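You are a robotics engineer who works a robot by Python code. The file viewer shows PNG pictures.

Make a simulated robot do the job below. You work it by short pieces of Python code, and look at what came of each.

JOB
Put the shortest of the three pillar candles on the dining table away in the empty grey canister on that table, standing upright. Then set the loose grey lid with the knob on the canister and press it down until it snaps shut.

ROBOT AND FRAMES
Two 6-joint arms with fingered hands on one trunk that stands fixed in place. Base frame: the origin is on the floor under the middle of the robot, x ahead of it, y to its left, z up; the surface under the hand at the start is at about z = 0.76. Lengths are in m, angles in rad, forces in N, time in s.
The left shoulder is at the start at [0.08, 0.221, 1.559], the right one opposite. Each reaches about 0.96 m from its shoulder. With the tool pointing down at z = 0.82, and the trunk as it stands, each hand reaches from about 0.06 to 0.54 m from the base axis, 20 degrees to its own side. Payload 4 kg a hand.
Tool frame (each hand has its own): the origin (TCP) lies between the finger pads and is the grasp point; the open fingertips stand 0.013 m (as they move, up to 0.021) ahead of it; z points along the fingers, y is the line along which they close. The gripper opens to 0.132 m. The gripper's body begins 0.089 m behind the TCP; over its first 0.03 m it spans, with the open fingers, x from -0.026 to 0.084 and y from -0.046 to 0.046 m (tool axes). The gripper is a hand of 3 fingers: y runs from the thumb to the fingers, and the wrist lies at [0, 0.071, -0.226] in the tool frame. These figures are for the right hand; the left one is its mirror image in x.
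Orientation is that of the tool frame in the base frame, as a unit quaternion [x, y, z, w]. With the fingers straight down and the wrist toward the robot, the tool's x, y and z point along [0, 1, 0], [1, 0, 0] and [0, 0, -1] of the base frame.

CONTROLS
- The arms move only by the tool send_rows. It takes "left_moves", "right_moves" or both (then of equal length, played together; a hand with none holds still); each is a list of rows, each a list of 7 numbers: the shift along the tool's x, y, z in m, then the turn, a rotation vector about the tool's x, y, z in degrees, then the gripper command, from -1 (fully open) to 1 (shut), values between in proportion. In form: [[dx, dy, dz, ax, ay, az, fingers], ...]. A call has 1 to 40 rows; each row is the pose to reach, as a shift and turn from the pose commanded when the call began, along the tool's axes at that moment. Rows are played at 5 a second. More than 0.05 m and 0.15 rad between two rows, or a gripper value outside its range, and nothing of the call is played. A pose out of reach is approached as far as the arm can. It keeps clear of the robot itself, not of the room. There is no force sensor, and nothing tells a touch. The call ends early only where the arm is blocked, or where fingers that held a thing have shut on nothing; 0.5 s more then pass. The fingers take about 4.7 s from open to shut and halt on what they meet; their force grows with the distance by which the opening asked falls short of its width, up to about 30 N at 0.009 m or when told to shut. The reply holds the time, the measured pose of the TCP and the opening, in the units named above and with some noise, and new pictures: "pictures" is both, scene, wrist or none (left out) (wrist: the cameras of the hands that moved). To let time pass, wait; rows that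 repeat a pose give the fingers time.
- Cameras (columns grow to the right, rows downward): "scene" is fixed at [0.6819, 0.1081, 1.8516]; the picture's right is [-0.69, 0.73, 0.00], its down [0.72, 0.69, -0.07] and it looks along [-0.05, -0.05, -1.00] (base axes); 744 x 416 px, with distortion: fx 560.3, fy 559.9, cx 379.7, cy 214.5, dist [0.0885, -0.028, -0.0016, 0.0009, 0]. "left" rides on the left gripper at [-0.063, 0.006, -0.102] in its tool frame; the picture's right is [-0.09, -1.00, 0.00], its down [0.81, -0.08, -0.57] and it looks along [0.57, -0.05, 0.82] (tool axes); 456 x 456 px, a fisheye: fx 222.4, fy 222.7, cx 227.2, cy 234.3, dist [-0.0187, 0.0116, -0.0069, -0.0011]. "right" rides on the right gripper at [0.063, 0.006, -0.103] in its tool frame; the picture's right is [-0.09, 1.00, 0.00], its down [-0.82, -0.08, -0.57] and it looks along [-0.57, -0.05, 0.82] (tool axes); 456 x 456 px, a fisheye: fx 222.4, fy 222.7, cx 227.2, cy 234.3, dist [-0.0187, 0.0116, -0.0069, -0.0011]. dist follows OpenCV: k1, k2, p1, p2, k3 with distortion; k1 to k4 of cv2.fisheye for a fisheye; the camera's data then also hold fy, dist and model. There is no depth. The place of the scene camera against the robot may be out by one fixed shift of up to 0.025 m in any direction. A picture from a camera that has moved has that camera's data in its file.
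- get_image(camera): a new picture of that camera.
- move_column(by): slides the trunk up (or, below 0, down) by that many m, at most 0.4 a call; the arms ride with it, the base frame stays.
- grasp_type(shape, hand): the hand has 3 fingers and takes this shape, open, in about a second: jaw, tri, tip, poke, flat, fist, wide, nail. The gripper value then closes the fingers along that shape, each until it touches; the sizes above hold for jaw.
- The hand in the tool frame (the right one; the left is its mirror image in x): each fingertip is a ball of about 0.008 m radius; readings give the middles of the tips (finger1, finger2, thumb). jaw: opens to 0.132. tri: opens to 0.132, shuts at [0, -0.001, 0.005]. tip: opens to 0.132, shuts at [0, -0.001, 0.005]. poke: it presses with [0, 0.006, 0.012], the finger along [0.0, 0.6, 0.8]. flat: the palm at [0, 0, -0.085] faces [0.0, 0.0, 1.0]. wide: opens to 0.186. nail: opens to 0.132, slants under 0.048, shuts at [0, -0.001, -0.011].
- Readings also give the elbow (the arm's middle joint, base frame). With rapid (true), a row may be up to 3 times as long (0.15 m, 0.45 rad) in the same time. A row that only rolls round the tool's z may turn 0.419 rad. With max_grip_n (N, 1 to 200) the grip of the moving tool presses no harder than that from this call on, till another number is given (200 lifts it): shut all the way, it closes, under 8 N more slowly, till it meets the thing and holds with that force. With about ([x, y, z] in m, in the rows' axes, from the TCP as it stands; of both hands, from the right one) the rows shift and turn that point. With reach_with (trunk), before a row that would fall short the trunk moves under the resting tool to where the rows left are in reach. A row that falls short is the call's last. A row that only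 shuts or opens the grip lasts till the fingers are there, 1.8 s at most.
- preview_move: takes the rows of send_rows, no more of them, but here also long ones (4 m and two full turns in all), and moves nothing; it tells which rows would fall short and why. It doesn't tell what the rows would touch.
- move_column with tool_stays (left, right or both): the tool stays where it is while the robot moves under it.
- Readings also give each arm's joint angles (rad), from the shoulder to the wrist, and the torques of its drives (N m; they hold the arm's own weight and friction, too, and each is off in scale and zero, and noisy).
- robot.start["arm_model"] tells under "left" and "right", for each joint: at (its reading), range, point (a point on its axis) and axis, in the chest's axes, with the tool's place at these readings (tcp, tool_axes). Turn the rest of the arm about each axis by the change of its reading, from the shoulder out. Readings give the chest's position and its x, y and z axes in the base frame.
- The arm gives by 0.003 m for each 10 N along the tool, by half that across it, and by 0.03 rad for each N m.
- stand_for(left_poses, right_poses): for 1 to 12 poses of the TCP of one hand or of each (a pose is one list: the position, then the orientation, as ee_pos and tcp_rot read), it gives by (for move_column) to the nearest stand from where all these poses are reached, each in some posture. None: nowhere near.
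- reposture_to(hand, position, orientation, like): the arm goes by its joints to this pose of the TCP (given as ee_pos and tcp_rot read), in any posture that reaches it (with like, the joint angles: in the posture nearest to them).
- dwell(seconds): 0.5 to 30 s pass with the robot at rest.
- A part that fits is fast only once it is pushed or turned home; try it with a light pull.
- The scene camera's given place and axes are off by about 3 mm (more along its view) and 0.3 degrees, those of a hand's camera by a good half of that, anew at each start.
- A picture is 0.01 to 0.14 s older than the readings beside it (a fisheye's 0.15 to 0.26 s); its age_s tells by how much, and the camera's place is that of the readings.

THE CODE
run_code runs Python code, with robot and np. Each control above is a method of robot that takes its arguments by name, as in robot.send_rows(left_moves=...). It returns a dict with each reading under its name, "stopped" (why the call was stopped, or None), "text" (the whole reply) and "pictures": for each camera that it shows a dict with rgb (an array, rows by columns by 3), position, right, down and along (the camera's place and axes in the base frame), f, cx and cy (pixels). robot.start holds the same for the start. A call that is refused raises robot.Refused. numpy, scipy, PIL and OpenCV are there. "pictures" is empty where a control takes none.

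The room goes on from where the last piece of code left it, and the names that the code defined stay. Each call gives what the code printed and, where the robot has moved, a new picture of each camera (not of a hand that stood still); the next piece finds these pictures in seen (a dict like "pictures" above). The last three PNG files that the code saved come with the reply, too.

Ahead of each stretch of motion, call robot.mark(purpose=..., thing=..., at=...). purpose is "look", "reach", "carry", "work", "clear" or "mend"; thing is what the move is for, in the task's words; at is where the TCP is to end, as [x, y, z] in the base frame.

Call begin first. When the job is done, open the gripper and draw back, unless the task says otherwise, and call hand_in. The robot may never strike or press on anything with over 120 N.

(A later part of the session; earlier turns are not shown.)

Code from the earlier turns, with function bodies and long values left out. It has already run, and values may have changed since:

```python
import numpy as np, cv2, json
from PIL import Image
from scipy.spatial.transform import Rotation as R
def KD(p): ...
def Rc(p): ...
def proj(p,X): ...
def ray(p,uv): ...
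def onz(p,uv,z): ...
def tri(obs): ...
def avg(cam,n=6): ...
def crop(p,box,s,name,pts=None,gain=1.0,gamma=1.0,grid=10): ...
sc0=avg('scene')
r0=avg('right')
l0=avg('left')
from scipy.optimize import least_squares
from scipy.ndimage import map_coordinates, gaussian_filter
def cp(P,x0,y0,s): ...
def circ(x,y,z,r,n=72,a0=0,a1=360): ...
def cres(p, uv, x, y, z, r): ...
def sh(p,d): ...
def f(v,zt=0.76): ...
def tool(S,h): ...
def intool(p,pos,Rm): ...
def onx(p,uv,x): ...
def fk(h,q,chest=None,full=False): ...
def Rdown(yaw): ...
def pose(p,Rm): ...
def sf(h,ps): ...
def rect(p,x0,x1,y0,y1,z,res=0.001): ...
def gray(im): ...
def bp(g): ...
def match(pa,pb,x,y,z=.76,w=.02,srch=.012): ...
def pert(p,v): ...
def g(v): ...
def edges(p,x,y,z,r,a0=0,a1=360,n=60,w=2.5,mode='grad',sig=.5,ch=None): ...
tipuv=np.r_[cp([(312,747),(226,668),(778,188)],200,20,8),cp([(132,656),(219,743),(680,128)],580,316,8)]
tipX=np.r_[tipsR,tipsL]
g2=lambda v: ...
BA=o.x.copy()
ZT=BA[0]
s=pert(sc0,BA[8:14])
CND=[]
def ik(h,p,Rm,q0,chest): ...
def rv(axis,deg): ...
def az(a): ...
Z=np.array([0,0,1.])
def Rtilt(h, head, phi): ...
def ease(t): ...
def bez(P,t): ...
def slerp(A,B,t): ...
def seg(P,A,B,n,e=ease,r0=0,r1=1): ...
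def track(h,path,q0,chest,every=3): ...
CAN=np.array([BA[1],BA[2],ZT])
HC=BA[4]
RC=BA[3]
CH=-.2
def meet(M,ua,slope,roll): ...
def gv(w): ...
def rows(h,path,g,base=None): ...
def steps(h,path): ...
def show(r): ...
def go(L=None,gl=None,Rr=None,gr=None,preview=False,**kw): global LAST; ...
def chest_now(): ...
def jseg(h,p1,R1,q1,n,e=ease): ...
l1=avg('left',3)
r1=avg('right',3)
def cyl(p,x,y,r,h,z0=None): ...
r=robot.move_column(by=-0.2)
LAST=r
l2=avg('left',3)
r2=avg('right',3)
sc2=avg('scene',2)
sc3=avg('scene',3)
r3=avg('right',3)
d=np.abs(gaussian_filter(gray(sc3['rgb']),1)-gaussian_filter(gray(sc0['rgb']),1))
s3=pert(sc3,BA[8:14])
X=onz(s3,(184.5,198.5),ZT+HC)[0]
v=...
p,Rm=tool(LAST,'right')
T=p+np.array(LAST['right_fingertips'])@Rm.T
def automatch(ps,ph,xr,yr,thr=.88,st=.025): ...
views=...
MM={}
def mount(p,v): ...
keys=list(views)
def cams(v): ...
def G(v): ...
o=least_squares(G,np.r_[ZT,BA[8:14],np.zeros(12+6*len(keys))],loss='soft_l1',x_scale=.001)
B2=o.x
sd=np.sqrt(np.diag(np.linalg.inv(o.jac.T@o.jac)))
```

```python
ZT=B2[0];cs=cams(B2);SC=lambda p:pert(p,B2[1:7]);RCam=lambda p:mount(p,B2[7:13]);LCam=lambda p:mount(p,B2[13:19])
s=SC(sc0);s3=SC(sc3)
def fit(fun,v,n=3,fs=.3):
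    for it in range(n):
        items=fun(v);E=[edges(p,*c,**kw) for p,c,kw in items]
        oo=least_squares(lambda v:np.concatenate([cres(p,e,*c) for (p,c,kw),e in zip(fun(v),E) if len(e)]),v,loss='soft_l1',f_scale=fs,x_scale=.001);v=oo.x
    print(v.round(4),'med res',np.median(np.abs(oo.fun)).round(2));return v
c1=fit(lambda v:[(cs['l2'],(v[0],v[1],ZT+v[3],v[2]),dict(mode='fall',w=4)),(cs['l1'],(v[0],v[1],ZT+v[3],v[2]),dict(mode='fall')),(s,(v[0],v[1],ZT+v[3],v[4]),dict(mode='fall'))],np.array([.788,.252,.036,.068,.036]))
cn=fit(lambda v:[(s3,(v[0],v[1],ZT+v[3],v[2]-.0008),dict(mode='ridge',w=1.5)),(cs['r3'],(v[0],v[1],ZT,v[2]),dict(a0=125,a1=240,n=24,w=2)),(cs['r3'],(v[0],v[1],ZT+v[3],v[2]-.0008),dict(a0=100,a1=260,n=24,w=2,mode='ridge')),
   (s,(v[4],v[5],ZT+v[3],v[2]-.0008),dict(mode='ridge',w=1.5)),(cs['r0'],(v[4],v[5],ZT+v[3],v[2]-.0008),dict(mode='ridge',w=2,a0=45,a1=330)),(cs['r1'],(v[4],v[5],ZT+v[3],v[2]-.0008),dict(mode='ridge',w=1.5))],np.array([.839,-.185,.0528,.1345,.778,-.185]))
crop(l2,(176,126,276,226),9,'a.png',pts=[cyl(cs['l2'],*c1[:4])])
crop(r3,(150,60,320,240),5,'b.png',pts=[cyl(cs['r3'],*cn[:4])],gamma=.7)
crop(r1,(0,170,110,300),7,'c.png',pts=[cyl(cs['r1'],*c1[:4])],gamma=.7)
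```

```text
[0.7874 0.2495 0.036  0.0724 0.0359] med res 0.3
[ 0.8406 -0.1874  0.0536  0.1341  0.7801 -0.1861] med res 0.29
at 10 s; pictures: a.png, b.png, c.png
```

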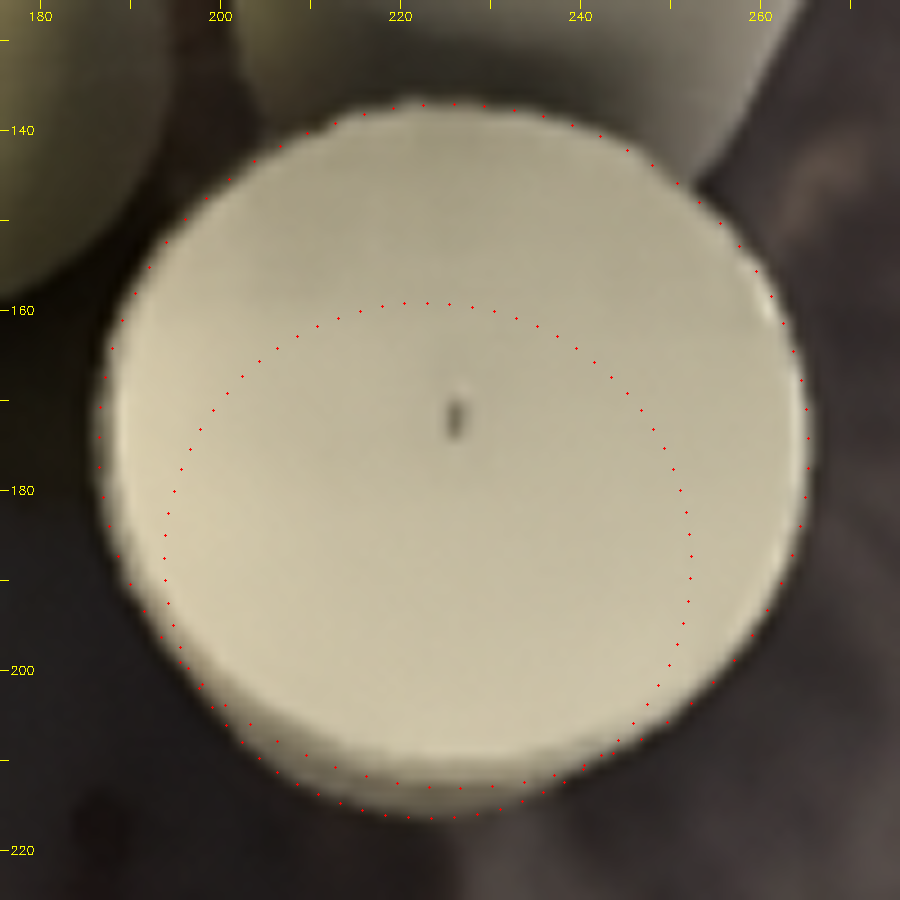

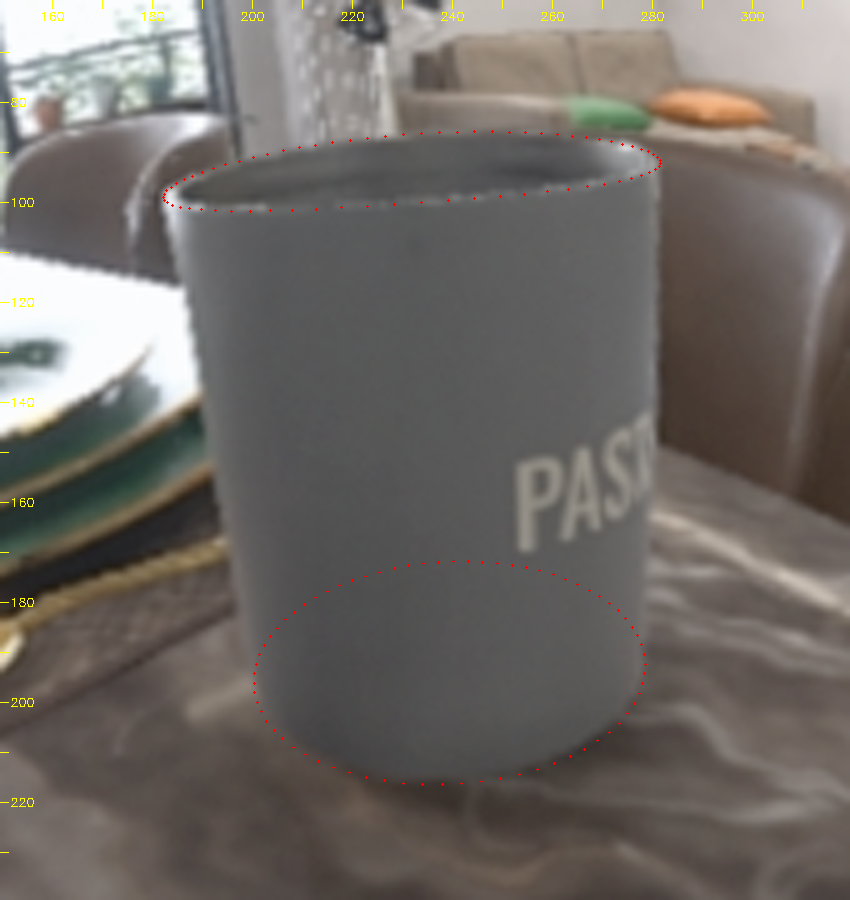

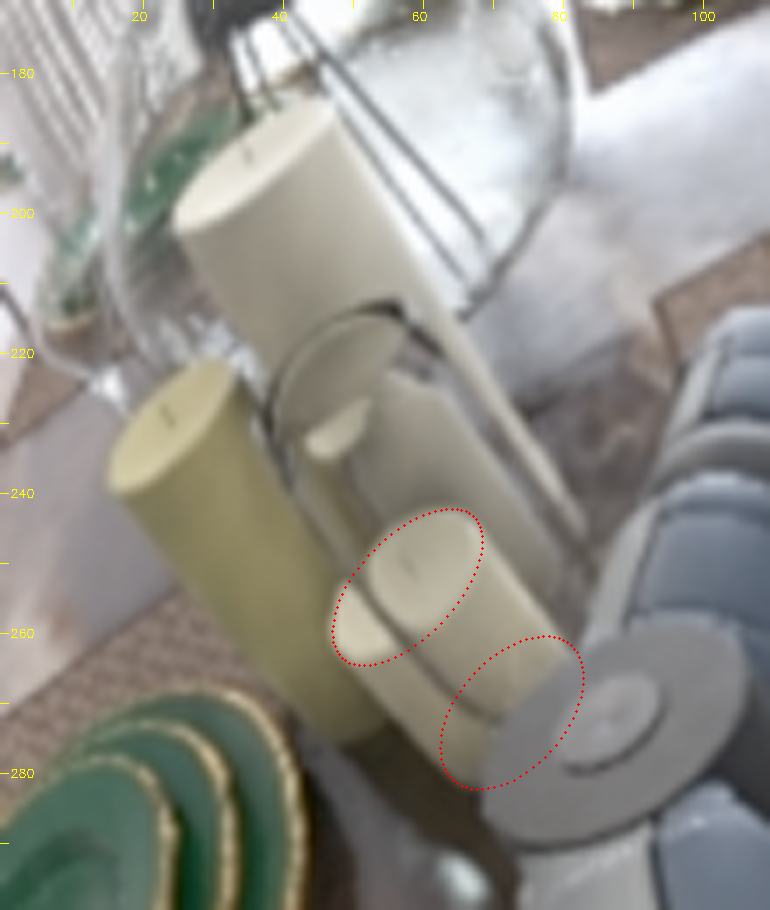

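```python
lt=intool(LCam(l2),*tool(LAST,'left'))
print(onx(lt,[(65,238),(96,198)],-.0215).round(4),onx(lt,[(374,283)],-.011).round(4))
C1=np.array([c1[0],c1[1],ZT]);H1=.073;R1=.036;CAN=np.array([.8405,-.1868,ZT]);HC=.1341;RC=.0535
RLg=Rtilt('left',40,33);pLg=C1+Z*(H1-.016)-RLg[:,2]*.005
RRg=Rtilt('right',-4,75);pRg=CAN+Z*.08
def handpts(h,p,Rm,w):
    sx=1 if h=='right' else -1;out=[]
    yt=w/2+.008
    for x,sg in((.012,1),(-.012,1),(0,-1)):
        ch=[(yt,.005),(yt+.002,-.017),(max(.04,.6*yt+.017),-.047),(.03,-.089)]
        for a,b in zip(ch,ch[1:]):
            for t in np.linspace(0,1,5): out.append([x,sg*(a[0]+(b[0]-a[0])*t),a[1]+(b[1]-a[1])*t,.009])
    for y in(-.02,0,.02):
        for z in(-.105,-.125): out.append([0,y,z,.03])
    out+= [[sx*.068,.006,-.108,.021],[sx*.045,.006,-.118,.014]]
    for t in np.linspace(0,1,5): out.append([0,.01+.061*t,-.152-.074*t,.037+.03*t])
    o=np.array(out);return p+o[:,:3]@Rm.T,o[:,3]
OBS={'c2':(.787,.351,.036,.146),'c3':(.855,.301,.039,.208),'flute':(.735,.080,.033,.218),'plA':(.485,-.05,.162,.045),'plB':(.59,.425,.162,.045),'plC':(1.,.05,.162,.045),'lid':(.721,-.338,.057,.042)}
def clear(P,r,obs=OBS):
    o={}
    for k,(x,y,rr,hh) in obs.items():
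        a=np.hypot(P[:,0]-x,P[:,1]-y)-rr;b=P[:,2]-ZT-hh
        o[k]=(np.where((a<0)&(b<0),np.maximum(a,b),np.hypot(np.maximum(a,0),np.maximum(b,0)))-r).min()
    o['table']=(P[:,2]-ZT-r).min();return o
def pathclear(h,path,w,load=None,obs=OBS):
    best={}
    for p,Rm in path:
        P,r=handpts(h,p,Rm,w)
        if load is not None: P=np.r_[P,p+load@Rm.T];r=np.r_[r,np.zeros(len(load))]
        for k,v in clear(P,r,obs).items(): best[k]=round(float(min(best.get(k,9),v)),3)
    print(h,best)
p0,R0=tool(LAST,'left');PL=seg([p0,pLg+Z*.04-az(40)*.008,pLg],R0,RLg,14)
p0,R0=tool(LAST,'right');PR=seg([p0,pRg-az(-4)*.08+Z*.004,pRg],R0,RRg,14,r0=0,r1=.65)
qLg=track('left',PL,LAST['left_joint angles'],chest_now(),20)[-1];qRg=track('right',PR,LAST['right_joint angles'],chest_now(),20)[-1]
pathclear('left',PL,.095,obs=dict(OBS,c1=(C1[0],C1[1],R1,H1)));pathclear('right',PR,.132,obs=dict(OBS,can=(CAN[0],CAN[1],RC,HC)))
go(PL,gv(.094),PR,-1,preview=True)
def meet(M,ua,slope,roll,rroll=0,depth=.038,low=.0135):
    T=rv(az(ua+90),90-slope)
    TR=T@rv(Z,rroll);TL=T@rv(Z,roll);u=T@Z
    pr=M-u*HC+TR@(pRg-CAN)
    pl=M-u*depth+T@az(ua)*low+TL@(pLg-C1)
    return (pl,TL@RLg),(pr,TR@RRg)
from scipy.spatial.distance import cdist
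def hh(a,b,wl=.09):
    P,r=handpts('left',*a,wl);Q,t=handpts('right',*b,.107);return (cdist(P,Q)-r[:,None]-t).min()
for ua,roll,rroll in((100,0,14),(100,10,14),(100,10,0),(95,5,9),(90,0,4),(110,15,24),(110,15,10)):
    a,b=meet(np.array([.63,-.10,.96]),ua,25,roll,rroll);print(ua,roll,rroll,'hand gap',hh(a,b).round(3))
    ql,e=ik('left',*a,track('left',seg([pLg+Z*.12,a[0]],RLg,a[1],9),qLg,CH,0)[-1],CH);qr,e2=ik('right',*b,qRg,CH);print(ql.round(2),e.round(4),qr.round(2),e2.round(4));pathclear('left',[a],.09)
```

```text
[[-0.0215  0.0547 -0.0528]
 [-0.0215  0.0574 -0.0239]] [[-0.011  -0.0574 -0.0537]]
left 0 [-0.04  0.44  1.42  0.23 -1.01  2.06] err 0.0000 reach 0.593 tcp [0.753 0.223 0.91 ] wr [0.612 0.198 1.098] el [0.27 0.21 1.04]
left 13 [ 0.    0.54  1.01  0.35 -0.73  1.89] err 0.0000 reach 0.664 tcp [0.785 0.248 0.823] wr [0.646 0.223 1.012] el [0.3  0.22 1.06]
right 0 [ 0.22  0.1   1.28  1.52 -1.07 -0.03] err 0.0000 reach 0.620 tcp [ 0.682 -0.202  0.85 ] wr [ 0.475 -0.308  0.889] el [ 0.15 -0.24  0.99]
right 13 [ 0.04  0.58  0.59  1.75 -0.68 -0.22] err 0.0000 reach 0.708 tcp [ 0.84  -0.187  0.842] wr [ 0.618 -0.242  0.9  ] el [ 0.32 -0.23  1.07]
left {'c2': 0.014, 'c3': 0.03, 'flute': 0.031, 'plA': 0.189, 'plB': 0.037, 'plC': 0.066, 'lid': 0.456, 'c1': 0.011, 'table': 0.041}
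right {'c2': 0.415, 'c3': 0.364, 'flute': 0.15, 'plA': 0.033, 'plB': 0.386, 'plC': 0.059, 'lid': 0.025, 'can': 0.011, 'table': 0.058}
[(np.float64(0.0106), 0.001), (np.float64(0.0173), 0.043)]
every row is in reach
left fingertips at the last pose, as now bent (base frame): [[0.757, 0.3, 0.822], [0.742, 0.287, 0.809], [0.824, 0.204, 0.816]]
right fingertips at the last pose, as now bent (base frame): [[0.843, -0.262, 0.852], [0.837, -0.261, 0.828], [0.849, -0.113, 0.841]]
100 0 14 hand gap 0.021
[-0.38  0.07  0.    1.77  0.89 -0.34  2.45] 0.0 [-0.17 -0.09  0.    1.9   0.12 -0.98  0.43] 0.0
left {'c2': 0.322, 'c3': 0.308, 'flute': 0.092, 'plA': 0.097, 'plB': 0.252, 'plC': 0.26, 'lid': 0.256, 'table': 0.142}
100 10 14 hand gap 0.013
[-0.4   0.1   0.    1.8   0.42 -0.43  3.  ] 0.0004 [-0.17 -0.09  0.    1.9   0.12 -0.98  0.43] 0.0
left {'c2': 0.323, 'c3': 0.309, 'flute': 0.093, 'plA': 0.1, 'plB': 0.274, 'plC': 0.266, 'lid': 0.257, 'table': 0.145}
100 10 0 hand gap 0.002
[-0.4   0.1   0.    1.8   0.42 -0.43  3.  ] 0.0004 [-0.24 -0.13  0.    1.79 -0.08 -0.61  0.65] 0.0
left {'c2': 0.323, 'c3': 0.309, 'flute': 0.093, 'plA': 0.1, 'plB': 0.274, 'plC': 0.266, 'lid': 0.257, 'table': 0.145}
95 5 9 hand gap 0.013
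[-0.36  0.12  0.    1.77  0.68 -0.49  2.76] 0.0 [-0.22 -0.09  0.    1.91 -0.01 -0.97  0.59] 0.0
left {'c2': 0.315, 'c3': 0.299, 'flute': 0.081, 'plA': 0.1, 'plB': 0.262, 'plC': 0.265, 'lid': 0.26, 'table': 0.145}
90 0 4 hand gap 0.013
[-0.32  0.15  0.    1.74  0.88 -0.57  2.58] 0.0 [-0.28 -0.09  0.    1.9  -0.14 -0.98  0.76] 0.0
left {'c2': 0.308, 'c3': 0.29, 'flute': 0.069, 'plA': 0.1, 'plB': 0.252, 'plC': 0.261, 'lid': 0.261, 'table': 0.145}
110 15 24 hand gap 0.017
[-0.43  0.05  0.    1.79  0.36 -0.26  3.  ] 0.0206 [-0.06 -0.07  0.    1.88  0.35 -1.04  0.11] 0.0
left {'c2': 0.341, 'c3': 0.331, 'flute': 0.117, 'plA': 0.098, 'plB': 0.286, 'plC': 0.271, 'lid': 0.252, 'table': 0.143}
110 15 10 hand gap 0.005
[-0.43  0.05  0.    1.79  0.36 -0.26  3.  ] 0.0206 [-0.12 -0.12  0.    1.78  0.35 -0.65  0.16] 0.0
left {'c2': 0.341, 'c3': 0.331, 'flute': 0.117, 'plA': 0.098, 'plB': 0.286, 'plC': 0.271, 'lid': 0.252, 'table': 0.143}
at 10 s; pictures: scene
```

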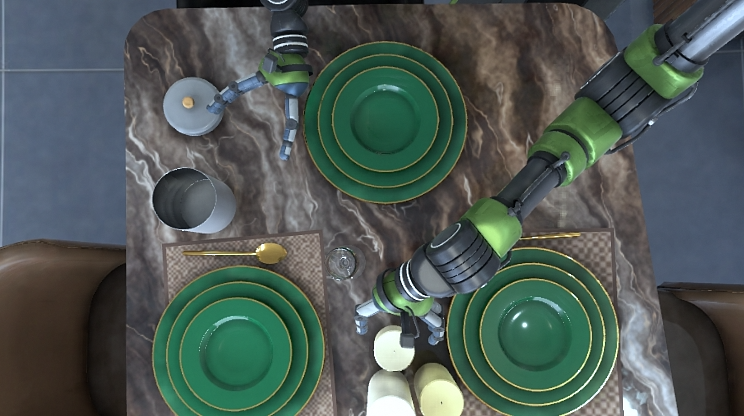

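```python
pRg=CAN+Z*.075
for ua,roll,rroll in((100,-10,30),(100,0,35),(95,-10,30),(95,0,35),(90,-5,30)):
    a,b=meet(np.array([.63,-.11,.95]),ua,25,roll,rroll);print(ua,roll,rroll,'hand gap',hh(a,b).round(3))
    ql,e=ik('left',*a,track('left',seg([pLg+Z*.12,a[0]],RLg,a[1],9),qLg,CH,0)[-1],CH);qr,e2=ik('right',*b,qRg,CH);print(ql.round(2),e.round(4),qr.round(2),e2.round(4))
p0,R0=tool(LAST,'right');PR=seg([p0,pRg-az(-4)*.08+Z*.006,pRg],R0,RRg,14,r0=0,r1=.65)
t=robot.preview_move(left_moves=rows('left',PL,gv(.094)),right_moves=rows('right',PR,-1))['text'];print(t)
chk=avg('scene',1);still=np.abs(chk['rgb'][160:240,145:245].astype(float)-sc3['rgb'][160:240,145:245]).mean();print(still)
if 'every row is in reach' in t and still<3:
    robot.mark(purpose='reach',thing='shortest pillar candle (left hand) and grey canister (right hand)',at=pLg.round(3).tolist())
    go(PL,gv(.094),PR,-1)
    l4=avg('left',2);r4=avg('right',2);sc4=avg('scene',2)
    crop(l4,(40,80,400,380),3,'a.png',pts=[cyl(LCam(l4),C1[0],C1[1],R1,H1)])
    crop(r4,(40,20,420,400),3,'b.png',pts=[cyl(RCam(r4),CAN[0],CAN[1],RC,HC)])
```

```text
100 -10 30 hand gap 0.032
[-0.38  0.06  0.    1.68  1.53 -0.34  1.69] 0.0 [-0.06  0.    0.    1.92  0.23 -1.37  0.26] 0.0
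100 0 35 hand gap 0.033
[-0.41  0.07  0.    1.73  0.91 -0.3   2.41] 0.0 [-0.05  0.05  0.    1.92  0.24 -1.5   0.24] 0.0
95 -10 30 hand gap 0.033
[-0.35  0.09  0.    1.68  1.37 -0.43  1.92] 0.0 [-0.09  0.03  0.    1.93  0.19 -1.48  0.36] 0.0
95 0 35 hand gap 0.033
[-0.37  0.11  0.    1.72  0.9  -0.42  2.49] 0.0 [-0.07  0.07  0.    1.92  0.21 -1.6   0.33] 0.0
90 -5 30 hand gap 0.033
[-0.33  0.14  0.    1.69  1.08 -0.52  2.33] 0.0 [-0.11  0.06  0.    1.94  0.16 -1.58  0.44] 0.0
every row is in reach
left fingertips at the last pose, as now bent (base frame): [[0.757, 0.3, 0.822], [0.742, 0.287, 0.809], [0.824, 0.204, 0.816]]
right fingertips at the last pose, as now bent (base frame): [[0.843, -0.262, 0.846], [0.837, -0.261, 0.823], [0.849, -0.113, 0.836]]
0.6889166666666666
t 13.7 stopped None chest [0.0043, -0.0, 1.3592]
left [0.7836, 0.2489, 0.819] [-0.328, 0.901, 0.097, 0.266] w 0.0946 q [0.005, 0.525, 0.0, 1.031, 0.347, -0.737, 1.892] tq [1.17, 16.7, -0.94, 7.72, 0.27, 0.9, 0.14] tips [[-0.0122, 0.0546, 0.0063], [0.0127, 0.0552, 0.0055], [0.0003, -0.0556, 0.0035]]
right [0.8407, -0.1878, 0.8371] [0.793, -0.028, 0.609, 0.021] w 0.132 q [0.042, 0.572, 0.0, 0.6, 1.754, -0.684, -0.223] tq [3.05, 19.29, 1.83, 8.11, 0.39, -0.34, 0.0] tips [[0.0117, 0.0734, 0.0049], [-0.0123, 0.074, 0.0048], [-0.0001, -0.0754, 0.0046]]
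left off [-0.0018  0.0011 -0.0038] [-0.05  0.09  0.01]
right off [ 0.0002 -0.001   0.0005] [ 0.04 -0.05 -0.01]
at 14 s; pictures: scene, right, left, a.png, b.png
```

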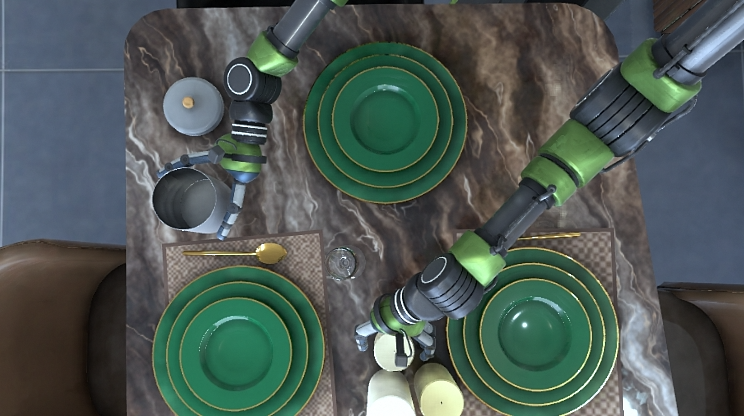

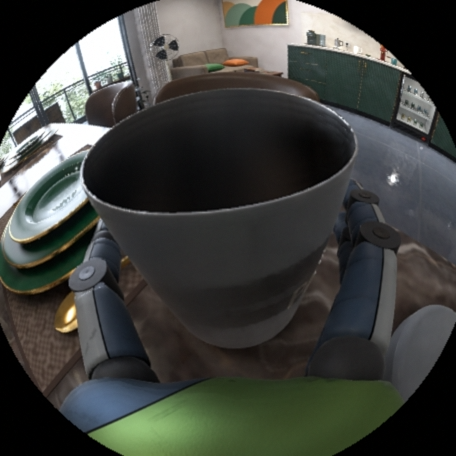

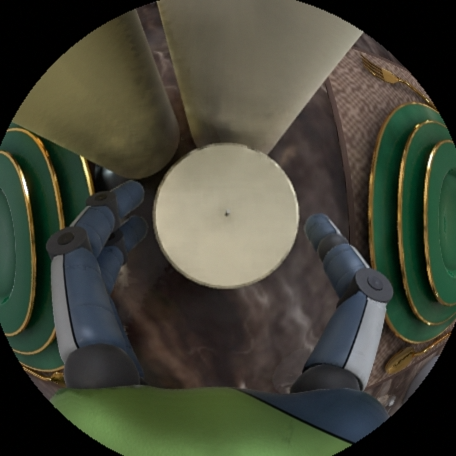

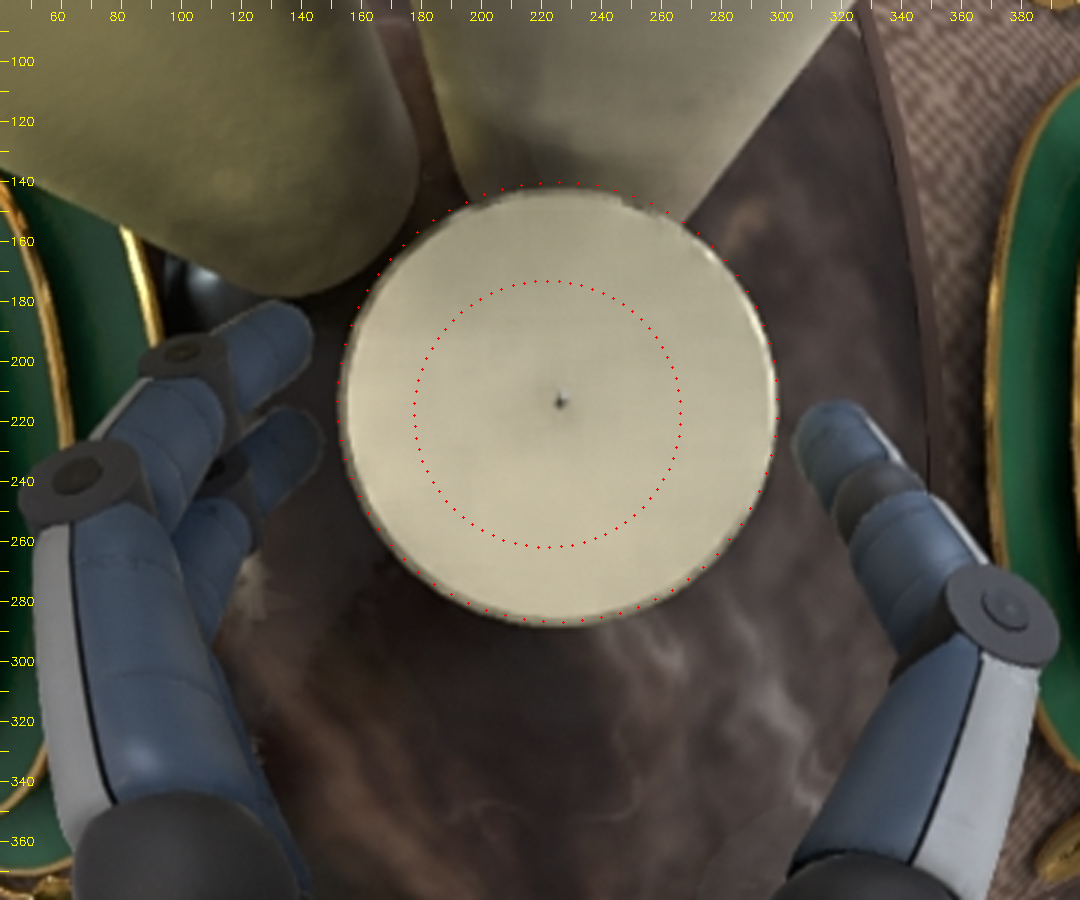

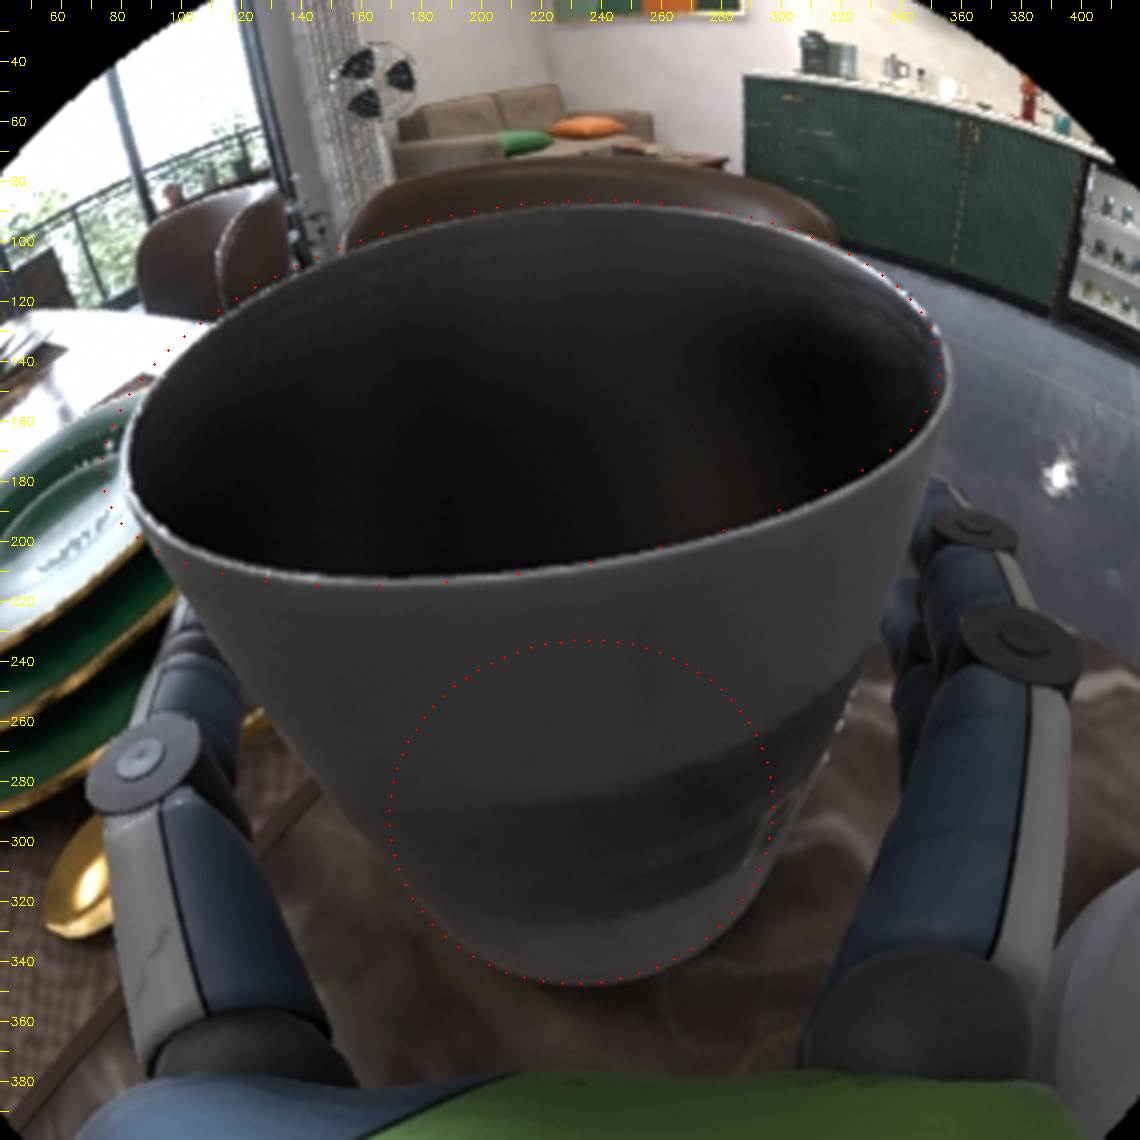

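```python
pl,Rl=tool(LAST,'left');pr,Rr_=tool(LAST,'right')
tl=(pl+Z*.003,Rl)
go([tl,tl],[gv(.088),1],[(pr,Rr_)]*2,[gv(.126),1],max_grip_n=26)
l5=avg('left',2);r5=avg('right',2);sc5=avg('scene',2);G5=LAST
```

```text
t 16.0 stopped None chest [0.0046, 0.0001, 1.3592]
left [0.784, 0.2478, 0.8227] [-0.328, 0.901, 0.098, 0.266] w 0.0625 q [0.005, 0.522, 0.0, 1.044, 0.344, -0.745, 1.897] tq [1.3, 17.53, -0.9, 8.23, 0.14, 1.03, 0.1] tips [[-0.0123, 0.0404, 0.0047], [0.012, 0.0388, 0.0047], [-0.0004, -0.0406, 0.0027]]
right [0.8409, -0.1877, 0.8371] [0.793, -0.028, 0.609, 0.021] w 0.0966 q [0.04, 0.572, 0.0, 0.602, 1.752, -0.682, -0.22] tq [3.06, 19.15, 1.57, 8.34, 0.43, -0.31, -0.04] tips [[0.0118, 0.0583, 0.0059], [-0.0121, 0.0587, 0.0052], [0.0004, -0.056, 0.0041]]
left off [ 0.0004 -0.0011  0.0007] [0.1  0.04 0.03]
right off [0.0002 0.0001 0.    ] [0. 0. 0.]
at 16 s; pictures: scene, right, left
```

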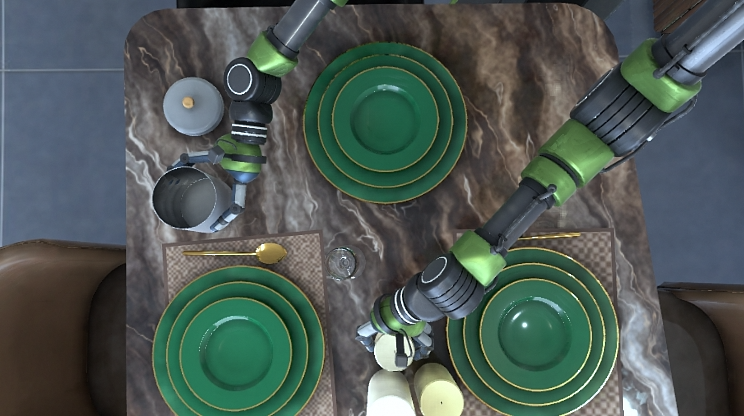

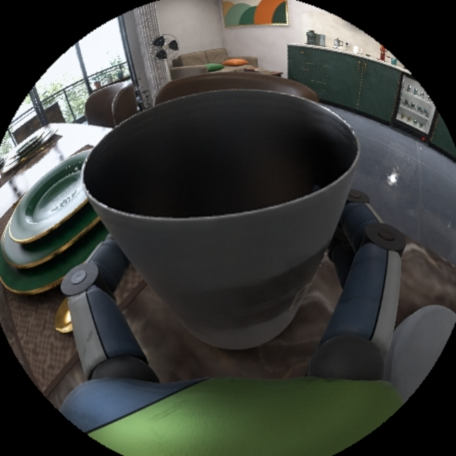

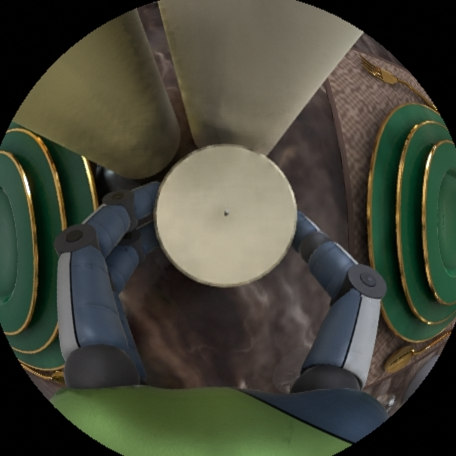

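```python
def inframe(p,pos,Rm): return intool(p,pos,Rm)
def fitpose(items,pos,Rm,free=(0,1,2,3,4),n=3,fs=.4,prior=None,quiet=False):
    # items: (camera, z, r, kw) circles in the object's frame; returns pose
    def P(v):
        w=np.zeros(5);w[list(free)]=v;return pos+Rm@w[:3],Rm@R.from_rotvec([w[3],w[4],0]).as_matrix()
    v=np.zeros(len(free))
    for it in range(n):
        a,b=P(v);E=[edges(inframe(p,a,b),0,0,z,r,**kw) for p,z,r,kw in items]
        def f(v):
            a,b=P(v);res=[cres(inframe(p,a,b),e,0,0,z,r) for (p,z,r,kw),e in zip(items,E) if len(e)]
            if prior is not None: res.append(v/np.array(prior)[list(free)])
            return np.concatenate(res)
        oo=least_squares(f,v,loss='soft_l1',f_scale=fs,x_scale=.001);v=oo.x
    if not quiet: print('delta',v.round(4),'med res',np.median(np.abs(oo.fun)).round(2))
    return P(v)
def ocyl(p,pos,Rm,r,h): return np.r_[proj(p,pos+circ(0,0,0,r)@Rm.T),proj(p,pos+circ(0,0,h,r)@Rm.T)]
c4=RCam(r4)
v=fit(lambda v:[(c4,(v[0],v[1],ZT+v[3],v[2]-.0006),dict(mode='ridge',w=5,a0=110,a1=240)),(c4,(v[0],v[1],ZT+v[3],v[2]-.0012),dict(mode='rise',w=5,a0=30,a1=100,n=15)),(c4,(v[0],v[1],ZT+v[3],v[2]-.0012),dict(mode='rise',w=5,a0=-120,a1=-70,n=15)),(c4,(v[0],v[1],ZT+v[3],v[2]),dict(mode='fall',w=3,a0=-30,a1=25,n=15)),(c4,(v[0],v[1],ZT,v[2]),dict(mode='fall',a0=130,a1=235,n=24,w=3))],np.array([.8405,-.1885,.053,.134]))
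RC=v[2];HC=v[3];CAN=np.array([v[0],v[1],ZT])
def canitems(c,w=5): return [(c,HC,RC-.0006,dict(mode='ridge',w=w,a0=110,a1=240)),(c,HC,RC-.0012,dict(mode='rise',w=w,a0=30,a1=100,n=15)),(c,HC,RC-.0012,dict(mode='rise',w=w,a0=-120,a1=-70,n=15)),(c,HC,RC,dict(mode='grad',w=3,a0=-30,a1=25,n=15)),(c,0,RC,dict(mode='grad',a0=130,a1=235,n=24,w=3))]
c5=RCam(r5);pc,Rc_=fitpose(canitems(c5,6),CAN,np.eye(3))
pr,Rr_=tool(G5,'right');CANinR=(Rr_.T@(pc-pr),Rr_.T@Rc_)
d5=LCam(l5);pk,Rk=fitpose([(d5,H1-.002,R1,dict(mode='fall',w=3))],C1,np.eye(3),free=(0,1,2))
pl,Rl=tool(G5,'left');CNDinL=(Rl.T@(np.r_[pk[:2],ZT]-pl),Rl.T@Rk)
crop(r5,(40,20,420,400),3,'a.png',pts=[ocyl(c5,pc,Rc_,RC,HC)],gamma=.7)
crop(l5,(40,80,400,380),3,'b.png',pts=[ocyl(d5,pk,Rk,R1,H1-.002)])
def hand_for(obj,inh): 
    Rm=obj[1]@inh[1].T;return obj[0]-Rm@inh[0],Rm
def obj_of(hand,inh): return hand[0]+hand[1]@inh[0],hand[1]@inh[1]
UA=95;M=np.array([.615,-.125,.95]);T=rv(az(UA+90),65);u=T@Z;dn=T@az(UA)
Rmeet=hand_for((M-u*HC,T@rv(Z,30)),CANinR)
Lpre=hand_for((M+u*.02+dn*.004,T@rv(Z,-8)),CNDinL)
Lup=(pl+Z*.06-az(30)*.04,Rl);Rup=(pr+Z*.04-az(0)*.025,Rr_)
PL1=seg([pl,pl+Z*.035-az(30)*.004,Lup[0]],Rl,Rl,7);PR1=seg([pr,pr+Z*.025,Rup[0]],Rr_,Rr_,7)
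PL2=seg([Lup[0],[.64,.21,.97],[.56,.13,1.02],Lpre[0]],Rl,Lpre[1],22);PR2=seg([Rup[0],Rup[0]+[-.09,0,.04],Rmeet[0]],Rr_,Rmeet[1],22)
ldL=CNDinL[0]+np.r_[circ(0,0,0,R1,24),circ(0,0,H1,R1,24)]@CNDinL[1].T;ldR=CANinR[0]+np.r_[circ(0,0,0,RC,24),circ(0,0,HC,RC,24)]@CANinR[1].T
pathclear('left',PL1+PL2,.085,ldL);pathclear('left',PL2,.085,ldL);pathclear('right',PR2,.11,ldR)
track('left',PL1+PL2,LAST['left_joint angles'],chest_now(),4);track('right',PR1+PR2,LAST['right_joint angles'],chest_now(),4)
print(min(hh(a,b) for a,b in zip(PL2,PR2)))
go(PL1+PL2,1,PR1+PR2,1,preview=True)
```

```text
[ 0.8383 -0.189   0.0521  0.1341] med res 0.2
delta [-0.0008  0.     -0.0007  0.0027  0.0012] med res 0.32
delta [-0.0004 -0.0006  0.0006] med res 0.51
left {'c2': 0.017, 'c3': 0.012, 'flute': 0.029, 'plA': 0.116, 'plB': 0.041, 'plC': 0.073, 'lid': 0.24, 'table': 0.004}
left {'c2': 0.054, 'c3': 0.052, 'flute': 0.031, 'plA': 0.116, 'plB': 0.058, 'plC': 0.11, 'lid': 0.24, 'table': 0.061}
right {'c2': 0.428, 'c3': 0.378, 'flute': 0.158, 'plA': 0.052, 'plB': 0.379, 'plC': 0.091, 'lid': 0.043, 'table': 0.04}
left 0 [ 0.    0.53  1.04  0.34 -0.75  1.9 ] err 0.0000 reach 0.661 tcp [0.784 0.248 0.827] wr [0.644 0.222 1.016] el [0.3  0.22 1.06]
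left 4 [-0.02  0.45  1.3   0.26 -0.91  2.01] err 0.0000 reach 0.618 tcp [0.761 0.234 0.872] wr [0.622 0.209 1.062] el [0.28 0.22 1.04]
left 8 [-0.03  0.4   1.42  0.27 -0.98  2.04] err 0.0000 reach 0.593 tcp [0.742 0.226 0.889] wr [0.602 0.207 1.078] el [0.26 0.22 1.03]
left 12 [ 0.02  0.28  1.71  0.43 -1.1   2.09] err 0.0000 reach 0.529 tcp [0.693 0.212 0.926] wr [0.548 0.228 1.112] el [0.22 0.22 1.01]
left 16 [ 0.04  0.13  1.98  0.65 -1.14  2.22] err 0.0000 reach 0.458 tcp [0.632 0.167 0.971] wr [0.48  0.238 1.138] el [0.17 0.22 0.99]
left 20 [-0.04  0.02  2.08  0.83 -0.96  2.33] err 0.0000 reach 0.430 tcp [0.596 0.086 0.993] wr [0.44  0.207 1.124] el [0.13 0.22 0.99]
left 24 [-0.2  -0.    1.97  1.   -0.66  2.31] err 0.0000 reach 0.461 tcp [ 0.596 -0.006  0.989] wr [0.44  0.146 1.081] el [0.12 0.21 0.98]
left 28 [-0.29  0.03  1.86  1.14 -0.52  2.21] err 0.0000 reach 0.491 tcp [ 0.605 -0.051  0.981] wr [0.449 0.111 1.055] el [0.13 0.21 0.99]
right 0 [ 0.04  0.59  0.57  1.76 -0.69 -0.24] err 0.0000 reach 0.709 tcp [ 0.841 -0.188  0.84 ] wr [ 0.618 -0.243  0.898] el [ 0.32 -0.23  1.07]
right 4 [ 0.04  0.45  0.91  1.52 -0.67  0.08] err 0.0000 reach 0.677 tcp [ 0.825 -0.188  0.871] wr [ 0.602 -0.243  0.929] el [ 0.28 -0.23  1.04]
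right 8 [ 0.05  0.39  1.03  1.41 -0.69  0.19] err 0.0000 reach 0.661 tcp [ 0.812 -0.188  0.879] wr [ 0.59  -0.244  0.94 ] el [ 0.26 -0.23  1.03]
right 12 [ 0.05  0.3   1.25  1.08 -0.8   0.37] err 0.0000 reach 0.625 tcp [ 0.783 -0.187  0.891] wr [ 0.568 -0.247  0.969] el [ 0.23 -0.23  1.01]
right 16 [ 0.05  0.19  1.53  0.75 -1.03  0.46] err 0.0000 reach 0.571 tcp [ 0.736 -0.186  0.905] wr [ 0.532 -0.244  1.011] el [ 0.19 -0.23  1.  ]
right 20 [ 0.02  0.1   1.76  0.48 -1.26  0.43] err 0.0000 reach 0.517 tcp [ 0.683 -0.182  0.916] wr [ 0.493 -0.229  1.048] el [ 0.15 -0.22  0.99]
right 24 [-0.03  0.02  1.91  0.28 -1.42  0.36] err 0.0000 reach 0.476 tcp [ 0.64  -0.178  0.922] wr [ 0.459 -0.209  1.071] el [ 0.13 -0.22  0.99]
right 28 [-0.06 -0.01  1.97  0.2  -1.48  0.33] err 0.0000 reach 0.461 tcp [ 0.622 -0.176  0.923] wr [ 0.445 -0.2    1.078] el [ 0.11 -0.22  0.98]
0.06808566434742123
[(np.float64(0.0239), 0.078), (np.float64(0.0136), 0.084)]
every row is in reach
left fingertips at the last pose, as now bent (base frame): [[0.598, -0.032, 0.945], [0.582, -0.05, 0.949], [0.627, -0.066, 1.012]]
right fingertips at the last pose, as now bent (base frame): [[0.651, -0.186, 0.974], [0.647, -0.208, 0.966], [0.603, -0.156, 0.874]]
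at 16 s; pictures: scene, a.png, b.png
```

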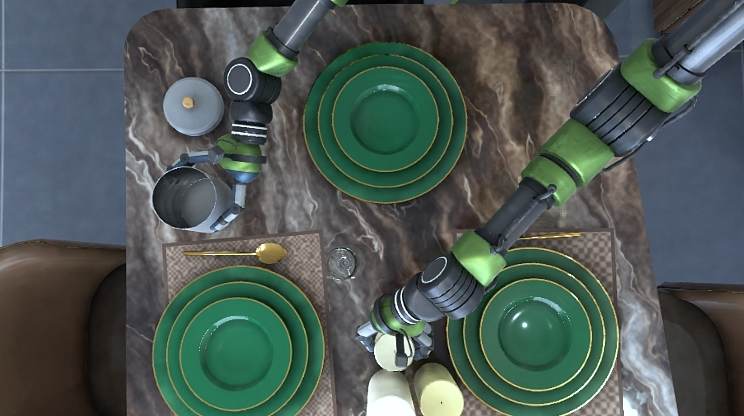

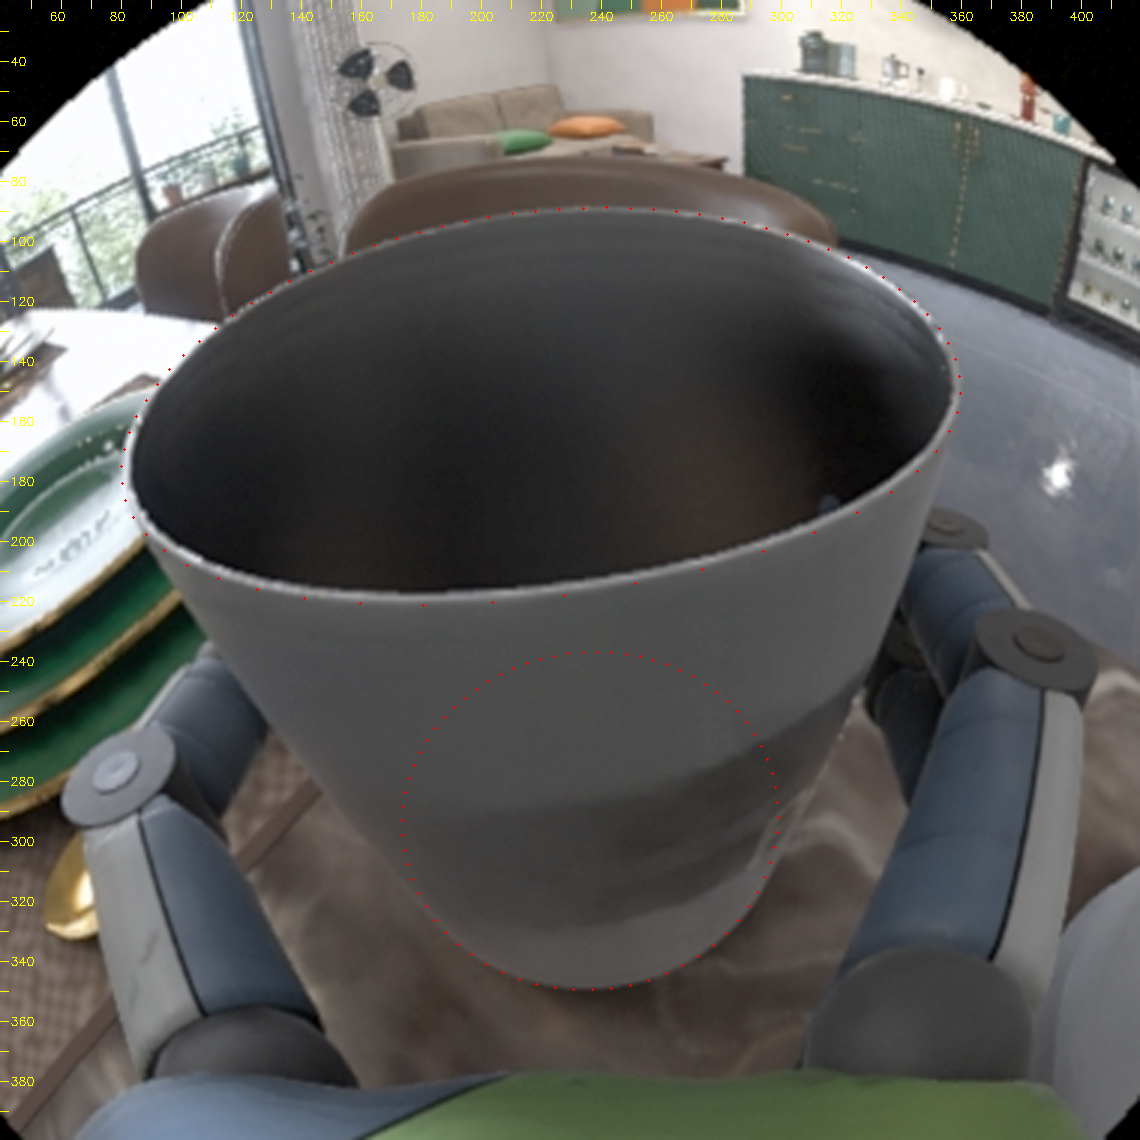

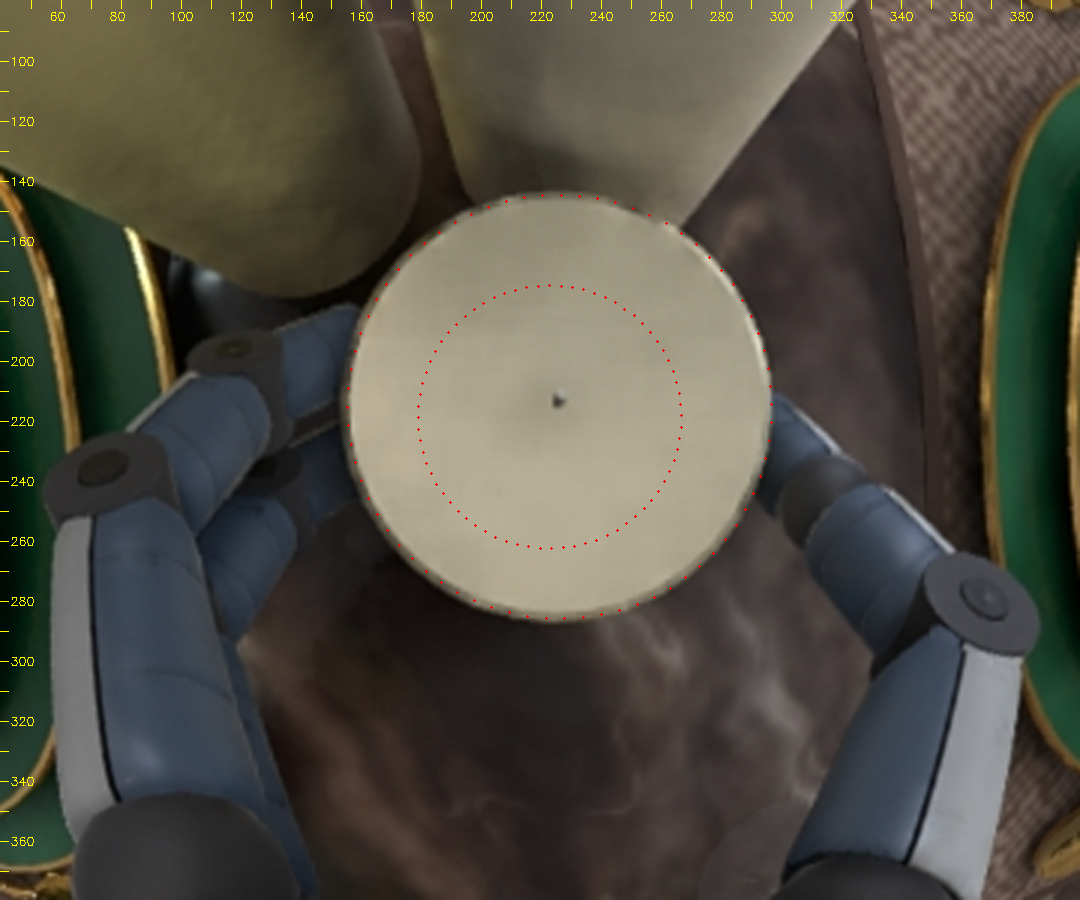

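```python
robot.mark(purpose='carry',thing='shortest pillar candle to the mouth of the grey canister, which the right hand tilts toward it',at=Lpre[0].round(3).tolist())
go(PL1,1,PR1,1)
l6=avg('left',2);r6=avg('right',2)
c=RCam(r6);oc=fitpose(canitems(c,5),*obj_of(tool(LAST,'right'),CANinR))
d=LCam(l6);ok=fitpose([(d,H1-.002,R1,dict(mode='fall',w=3))],*obj_of(tool(LAST,'left'),CNDinL),free=(0,1,2))
```

```text
t 17.9 stopped None chest [0.0046, -0.0001, 1.3592]
left [0.7497, 0.2277, 0.8837] [-0.328, 0.901, 0.097, 0.266] w 0.0625 q [-0.033, 0.415, 0.0, 1.391, 0.248, -0.965, 2.037] tq [0.69, 16.75, -0.88, 8.98, 0.08, 1.28, 0.03] tips [[-0.0123, 0.0404, 0.0047], [0.012, 0.0388, 0.0047], [-0.0004, -0.0406, 0.0027]]
right [0.8161, -0.1877, 0.8762] [0.793, -0.028, 0.609, 0.021] w 0.0963 q [0.044, 0.391, 0.0, 1.026, 1.449, -0.679, 0.168] tq [2.05, 17.81, 1.32, 10.37, 0.61, -0.06, -0.2] tips [[0.0118, 0.0583, 0.0059], [-0.0121, 0.0587, 0.0052], [0.0004, -0.056, 0.0041]]
left off [ 0.0003 -0.0001  0.001 ] [-0.1  -0.04 -0.03]
right off [ 0.0002  0.     -0.0009] [0. 0. 0.]
delta [ 0.0003  0.0001 -0.0002  0.0054 -0.0132] med res 0.39
delta [0.0007 0.0004 0.0013] med res 0.45
at 18 s; pictures: scene, right, left
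```

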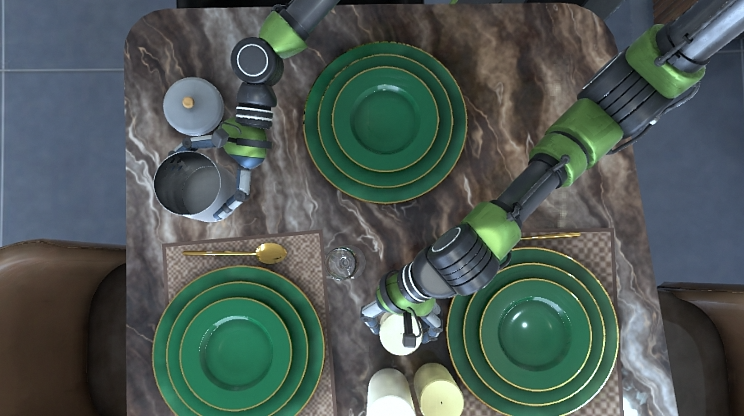

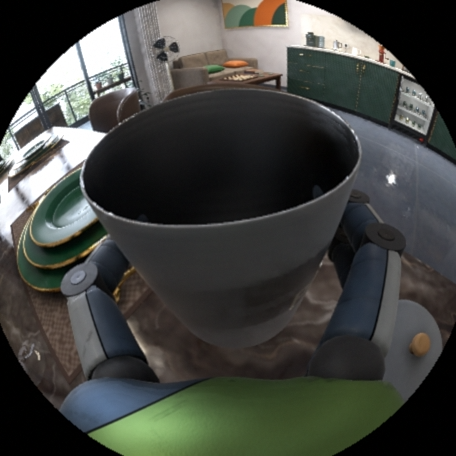

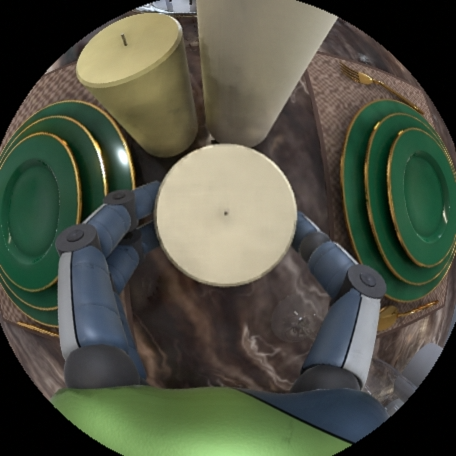

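```python
def setin(h,o): p,Rm=tool(LAST,h);return (Rm.T@(o[0]-p),Rm.T@o[1])
CANinR=setin('right',oc)
Rmeet=hand_for((M-u*HC,T@rv(Z,30)),CANinR)
pl,Rl=tool(LAST,'left');pr,Rr_=tool(LAST,'right')
PL2=seg([pl,[.63,.22,.97],[.545,.13,1.02],Lpre[0]],Rl,Lpre[1],22);PR2=seg([pr,pr+[-.09,0,.04],Rmeet[0]],Rr_,Rmeet[1],22)
pathclear('left',PL2,.085,ldL)
t=robot.preview_move(left_moves=rows('left',PL2,1),right_moves=rows('right',PR2,1))['text'];print(t)
assert 'every row is in reach' in t
go(PL2,1,PR2,1)
l7=avg('left',2);r7=avg('right',2);sc7=avg('scene',2)
c=RCam(r7);oc=obj_of(tool(LAST,'right'),CANinR);ok=obj_of(tool(LAST,'left'),CNDinL);d=LCam(l7)
crop(r7,(20,0,420,400),3,'a.png',pts=[ocyl(c,*oc,RC,HC),ocyl(c,*ok,R1,H1)],gamma=.7)
crop(l7,(40,80,400,380),3,'b.png',pts=[ocyl(d,*oc,RC,HC),ocyl(d,*ok,R1,H1-.002)])
crop(sc7,(200,60,380,240),5,'c.png',pts=[ocyl(s,*oc,RC,HC),ocyl(s,*ok,R1,H1)])
```

```text
left {'c2': 0.054, 'c3': 0.052, 'flute': 0.031, 'plA': 0.116, 'plB': 0.058, 'plC': 0.11, 'lid': 0.24, 'table': 0.062}
every row is in reach
left fingertips at the last pose, as now bent (base frame): [[0.598, -0.032, 0.944], [0.582, -0.05, 0.947], [0.627, -0.067, 1.011]]
right fingertips at the last pose, as now bent (base frame): [[0.651, -0.185, 0.974], [0.647, -0.208, 0.967], [0.603, -0.156, 0.874]]
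t 23.4 stopped None chest [0.0025, 0.0007, 1.3589]
left [0.6065, -0.0512, 0.9797] [-0.374, 0.808, -0.435, 0.132] w 0.0625 q [-0.293, 0.024, 0.0, 1.866, 1.119, -0.517, 2.227] tq [0.89, 10.28, -0.9, 9.27, 0.89, 1.13, 0.29] tips [[-0.0123, 0.0404, 0.0047], [0.012, 0.0388, 0.0047], [-0.0004, -0.0406, 0.0027]]
right [0.6227, -0.1746, 0.9237] [0.698, 0.475, 0.438, 0.31] w 0.0963 q [-0.066, -0.012, 0.0, 1.979, 0.187, -1.484, 0.34] tq [2.32, 9.93, 1.54, 10.08, 0.13, 1.02, -0.08] tips [[0.0118, 0.0583, 0.0059], [-0.0121, 0.0587, 0.0052], [0.0004, -0.056, 0.0041]]
left off [ 0.0013 -0.0006 -0.0013] [0.42 0.19 0.21]
right off [0.0005 0.0009 0.0011] [ 0.22 -0.01  0.11]
at 23 s; pictures: scene, right, left, a.png, b.png, c.png
```

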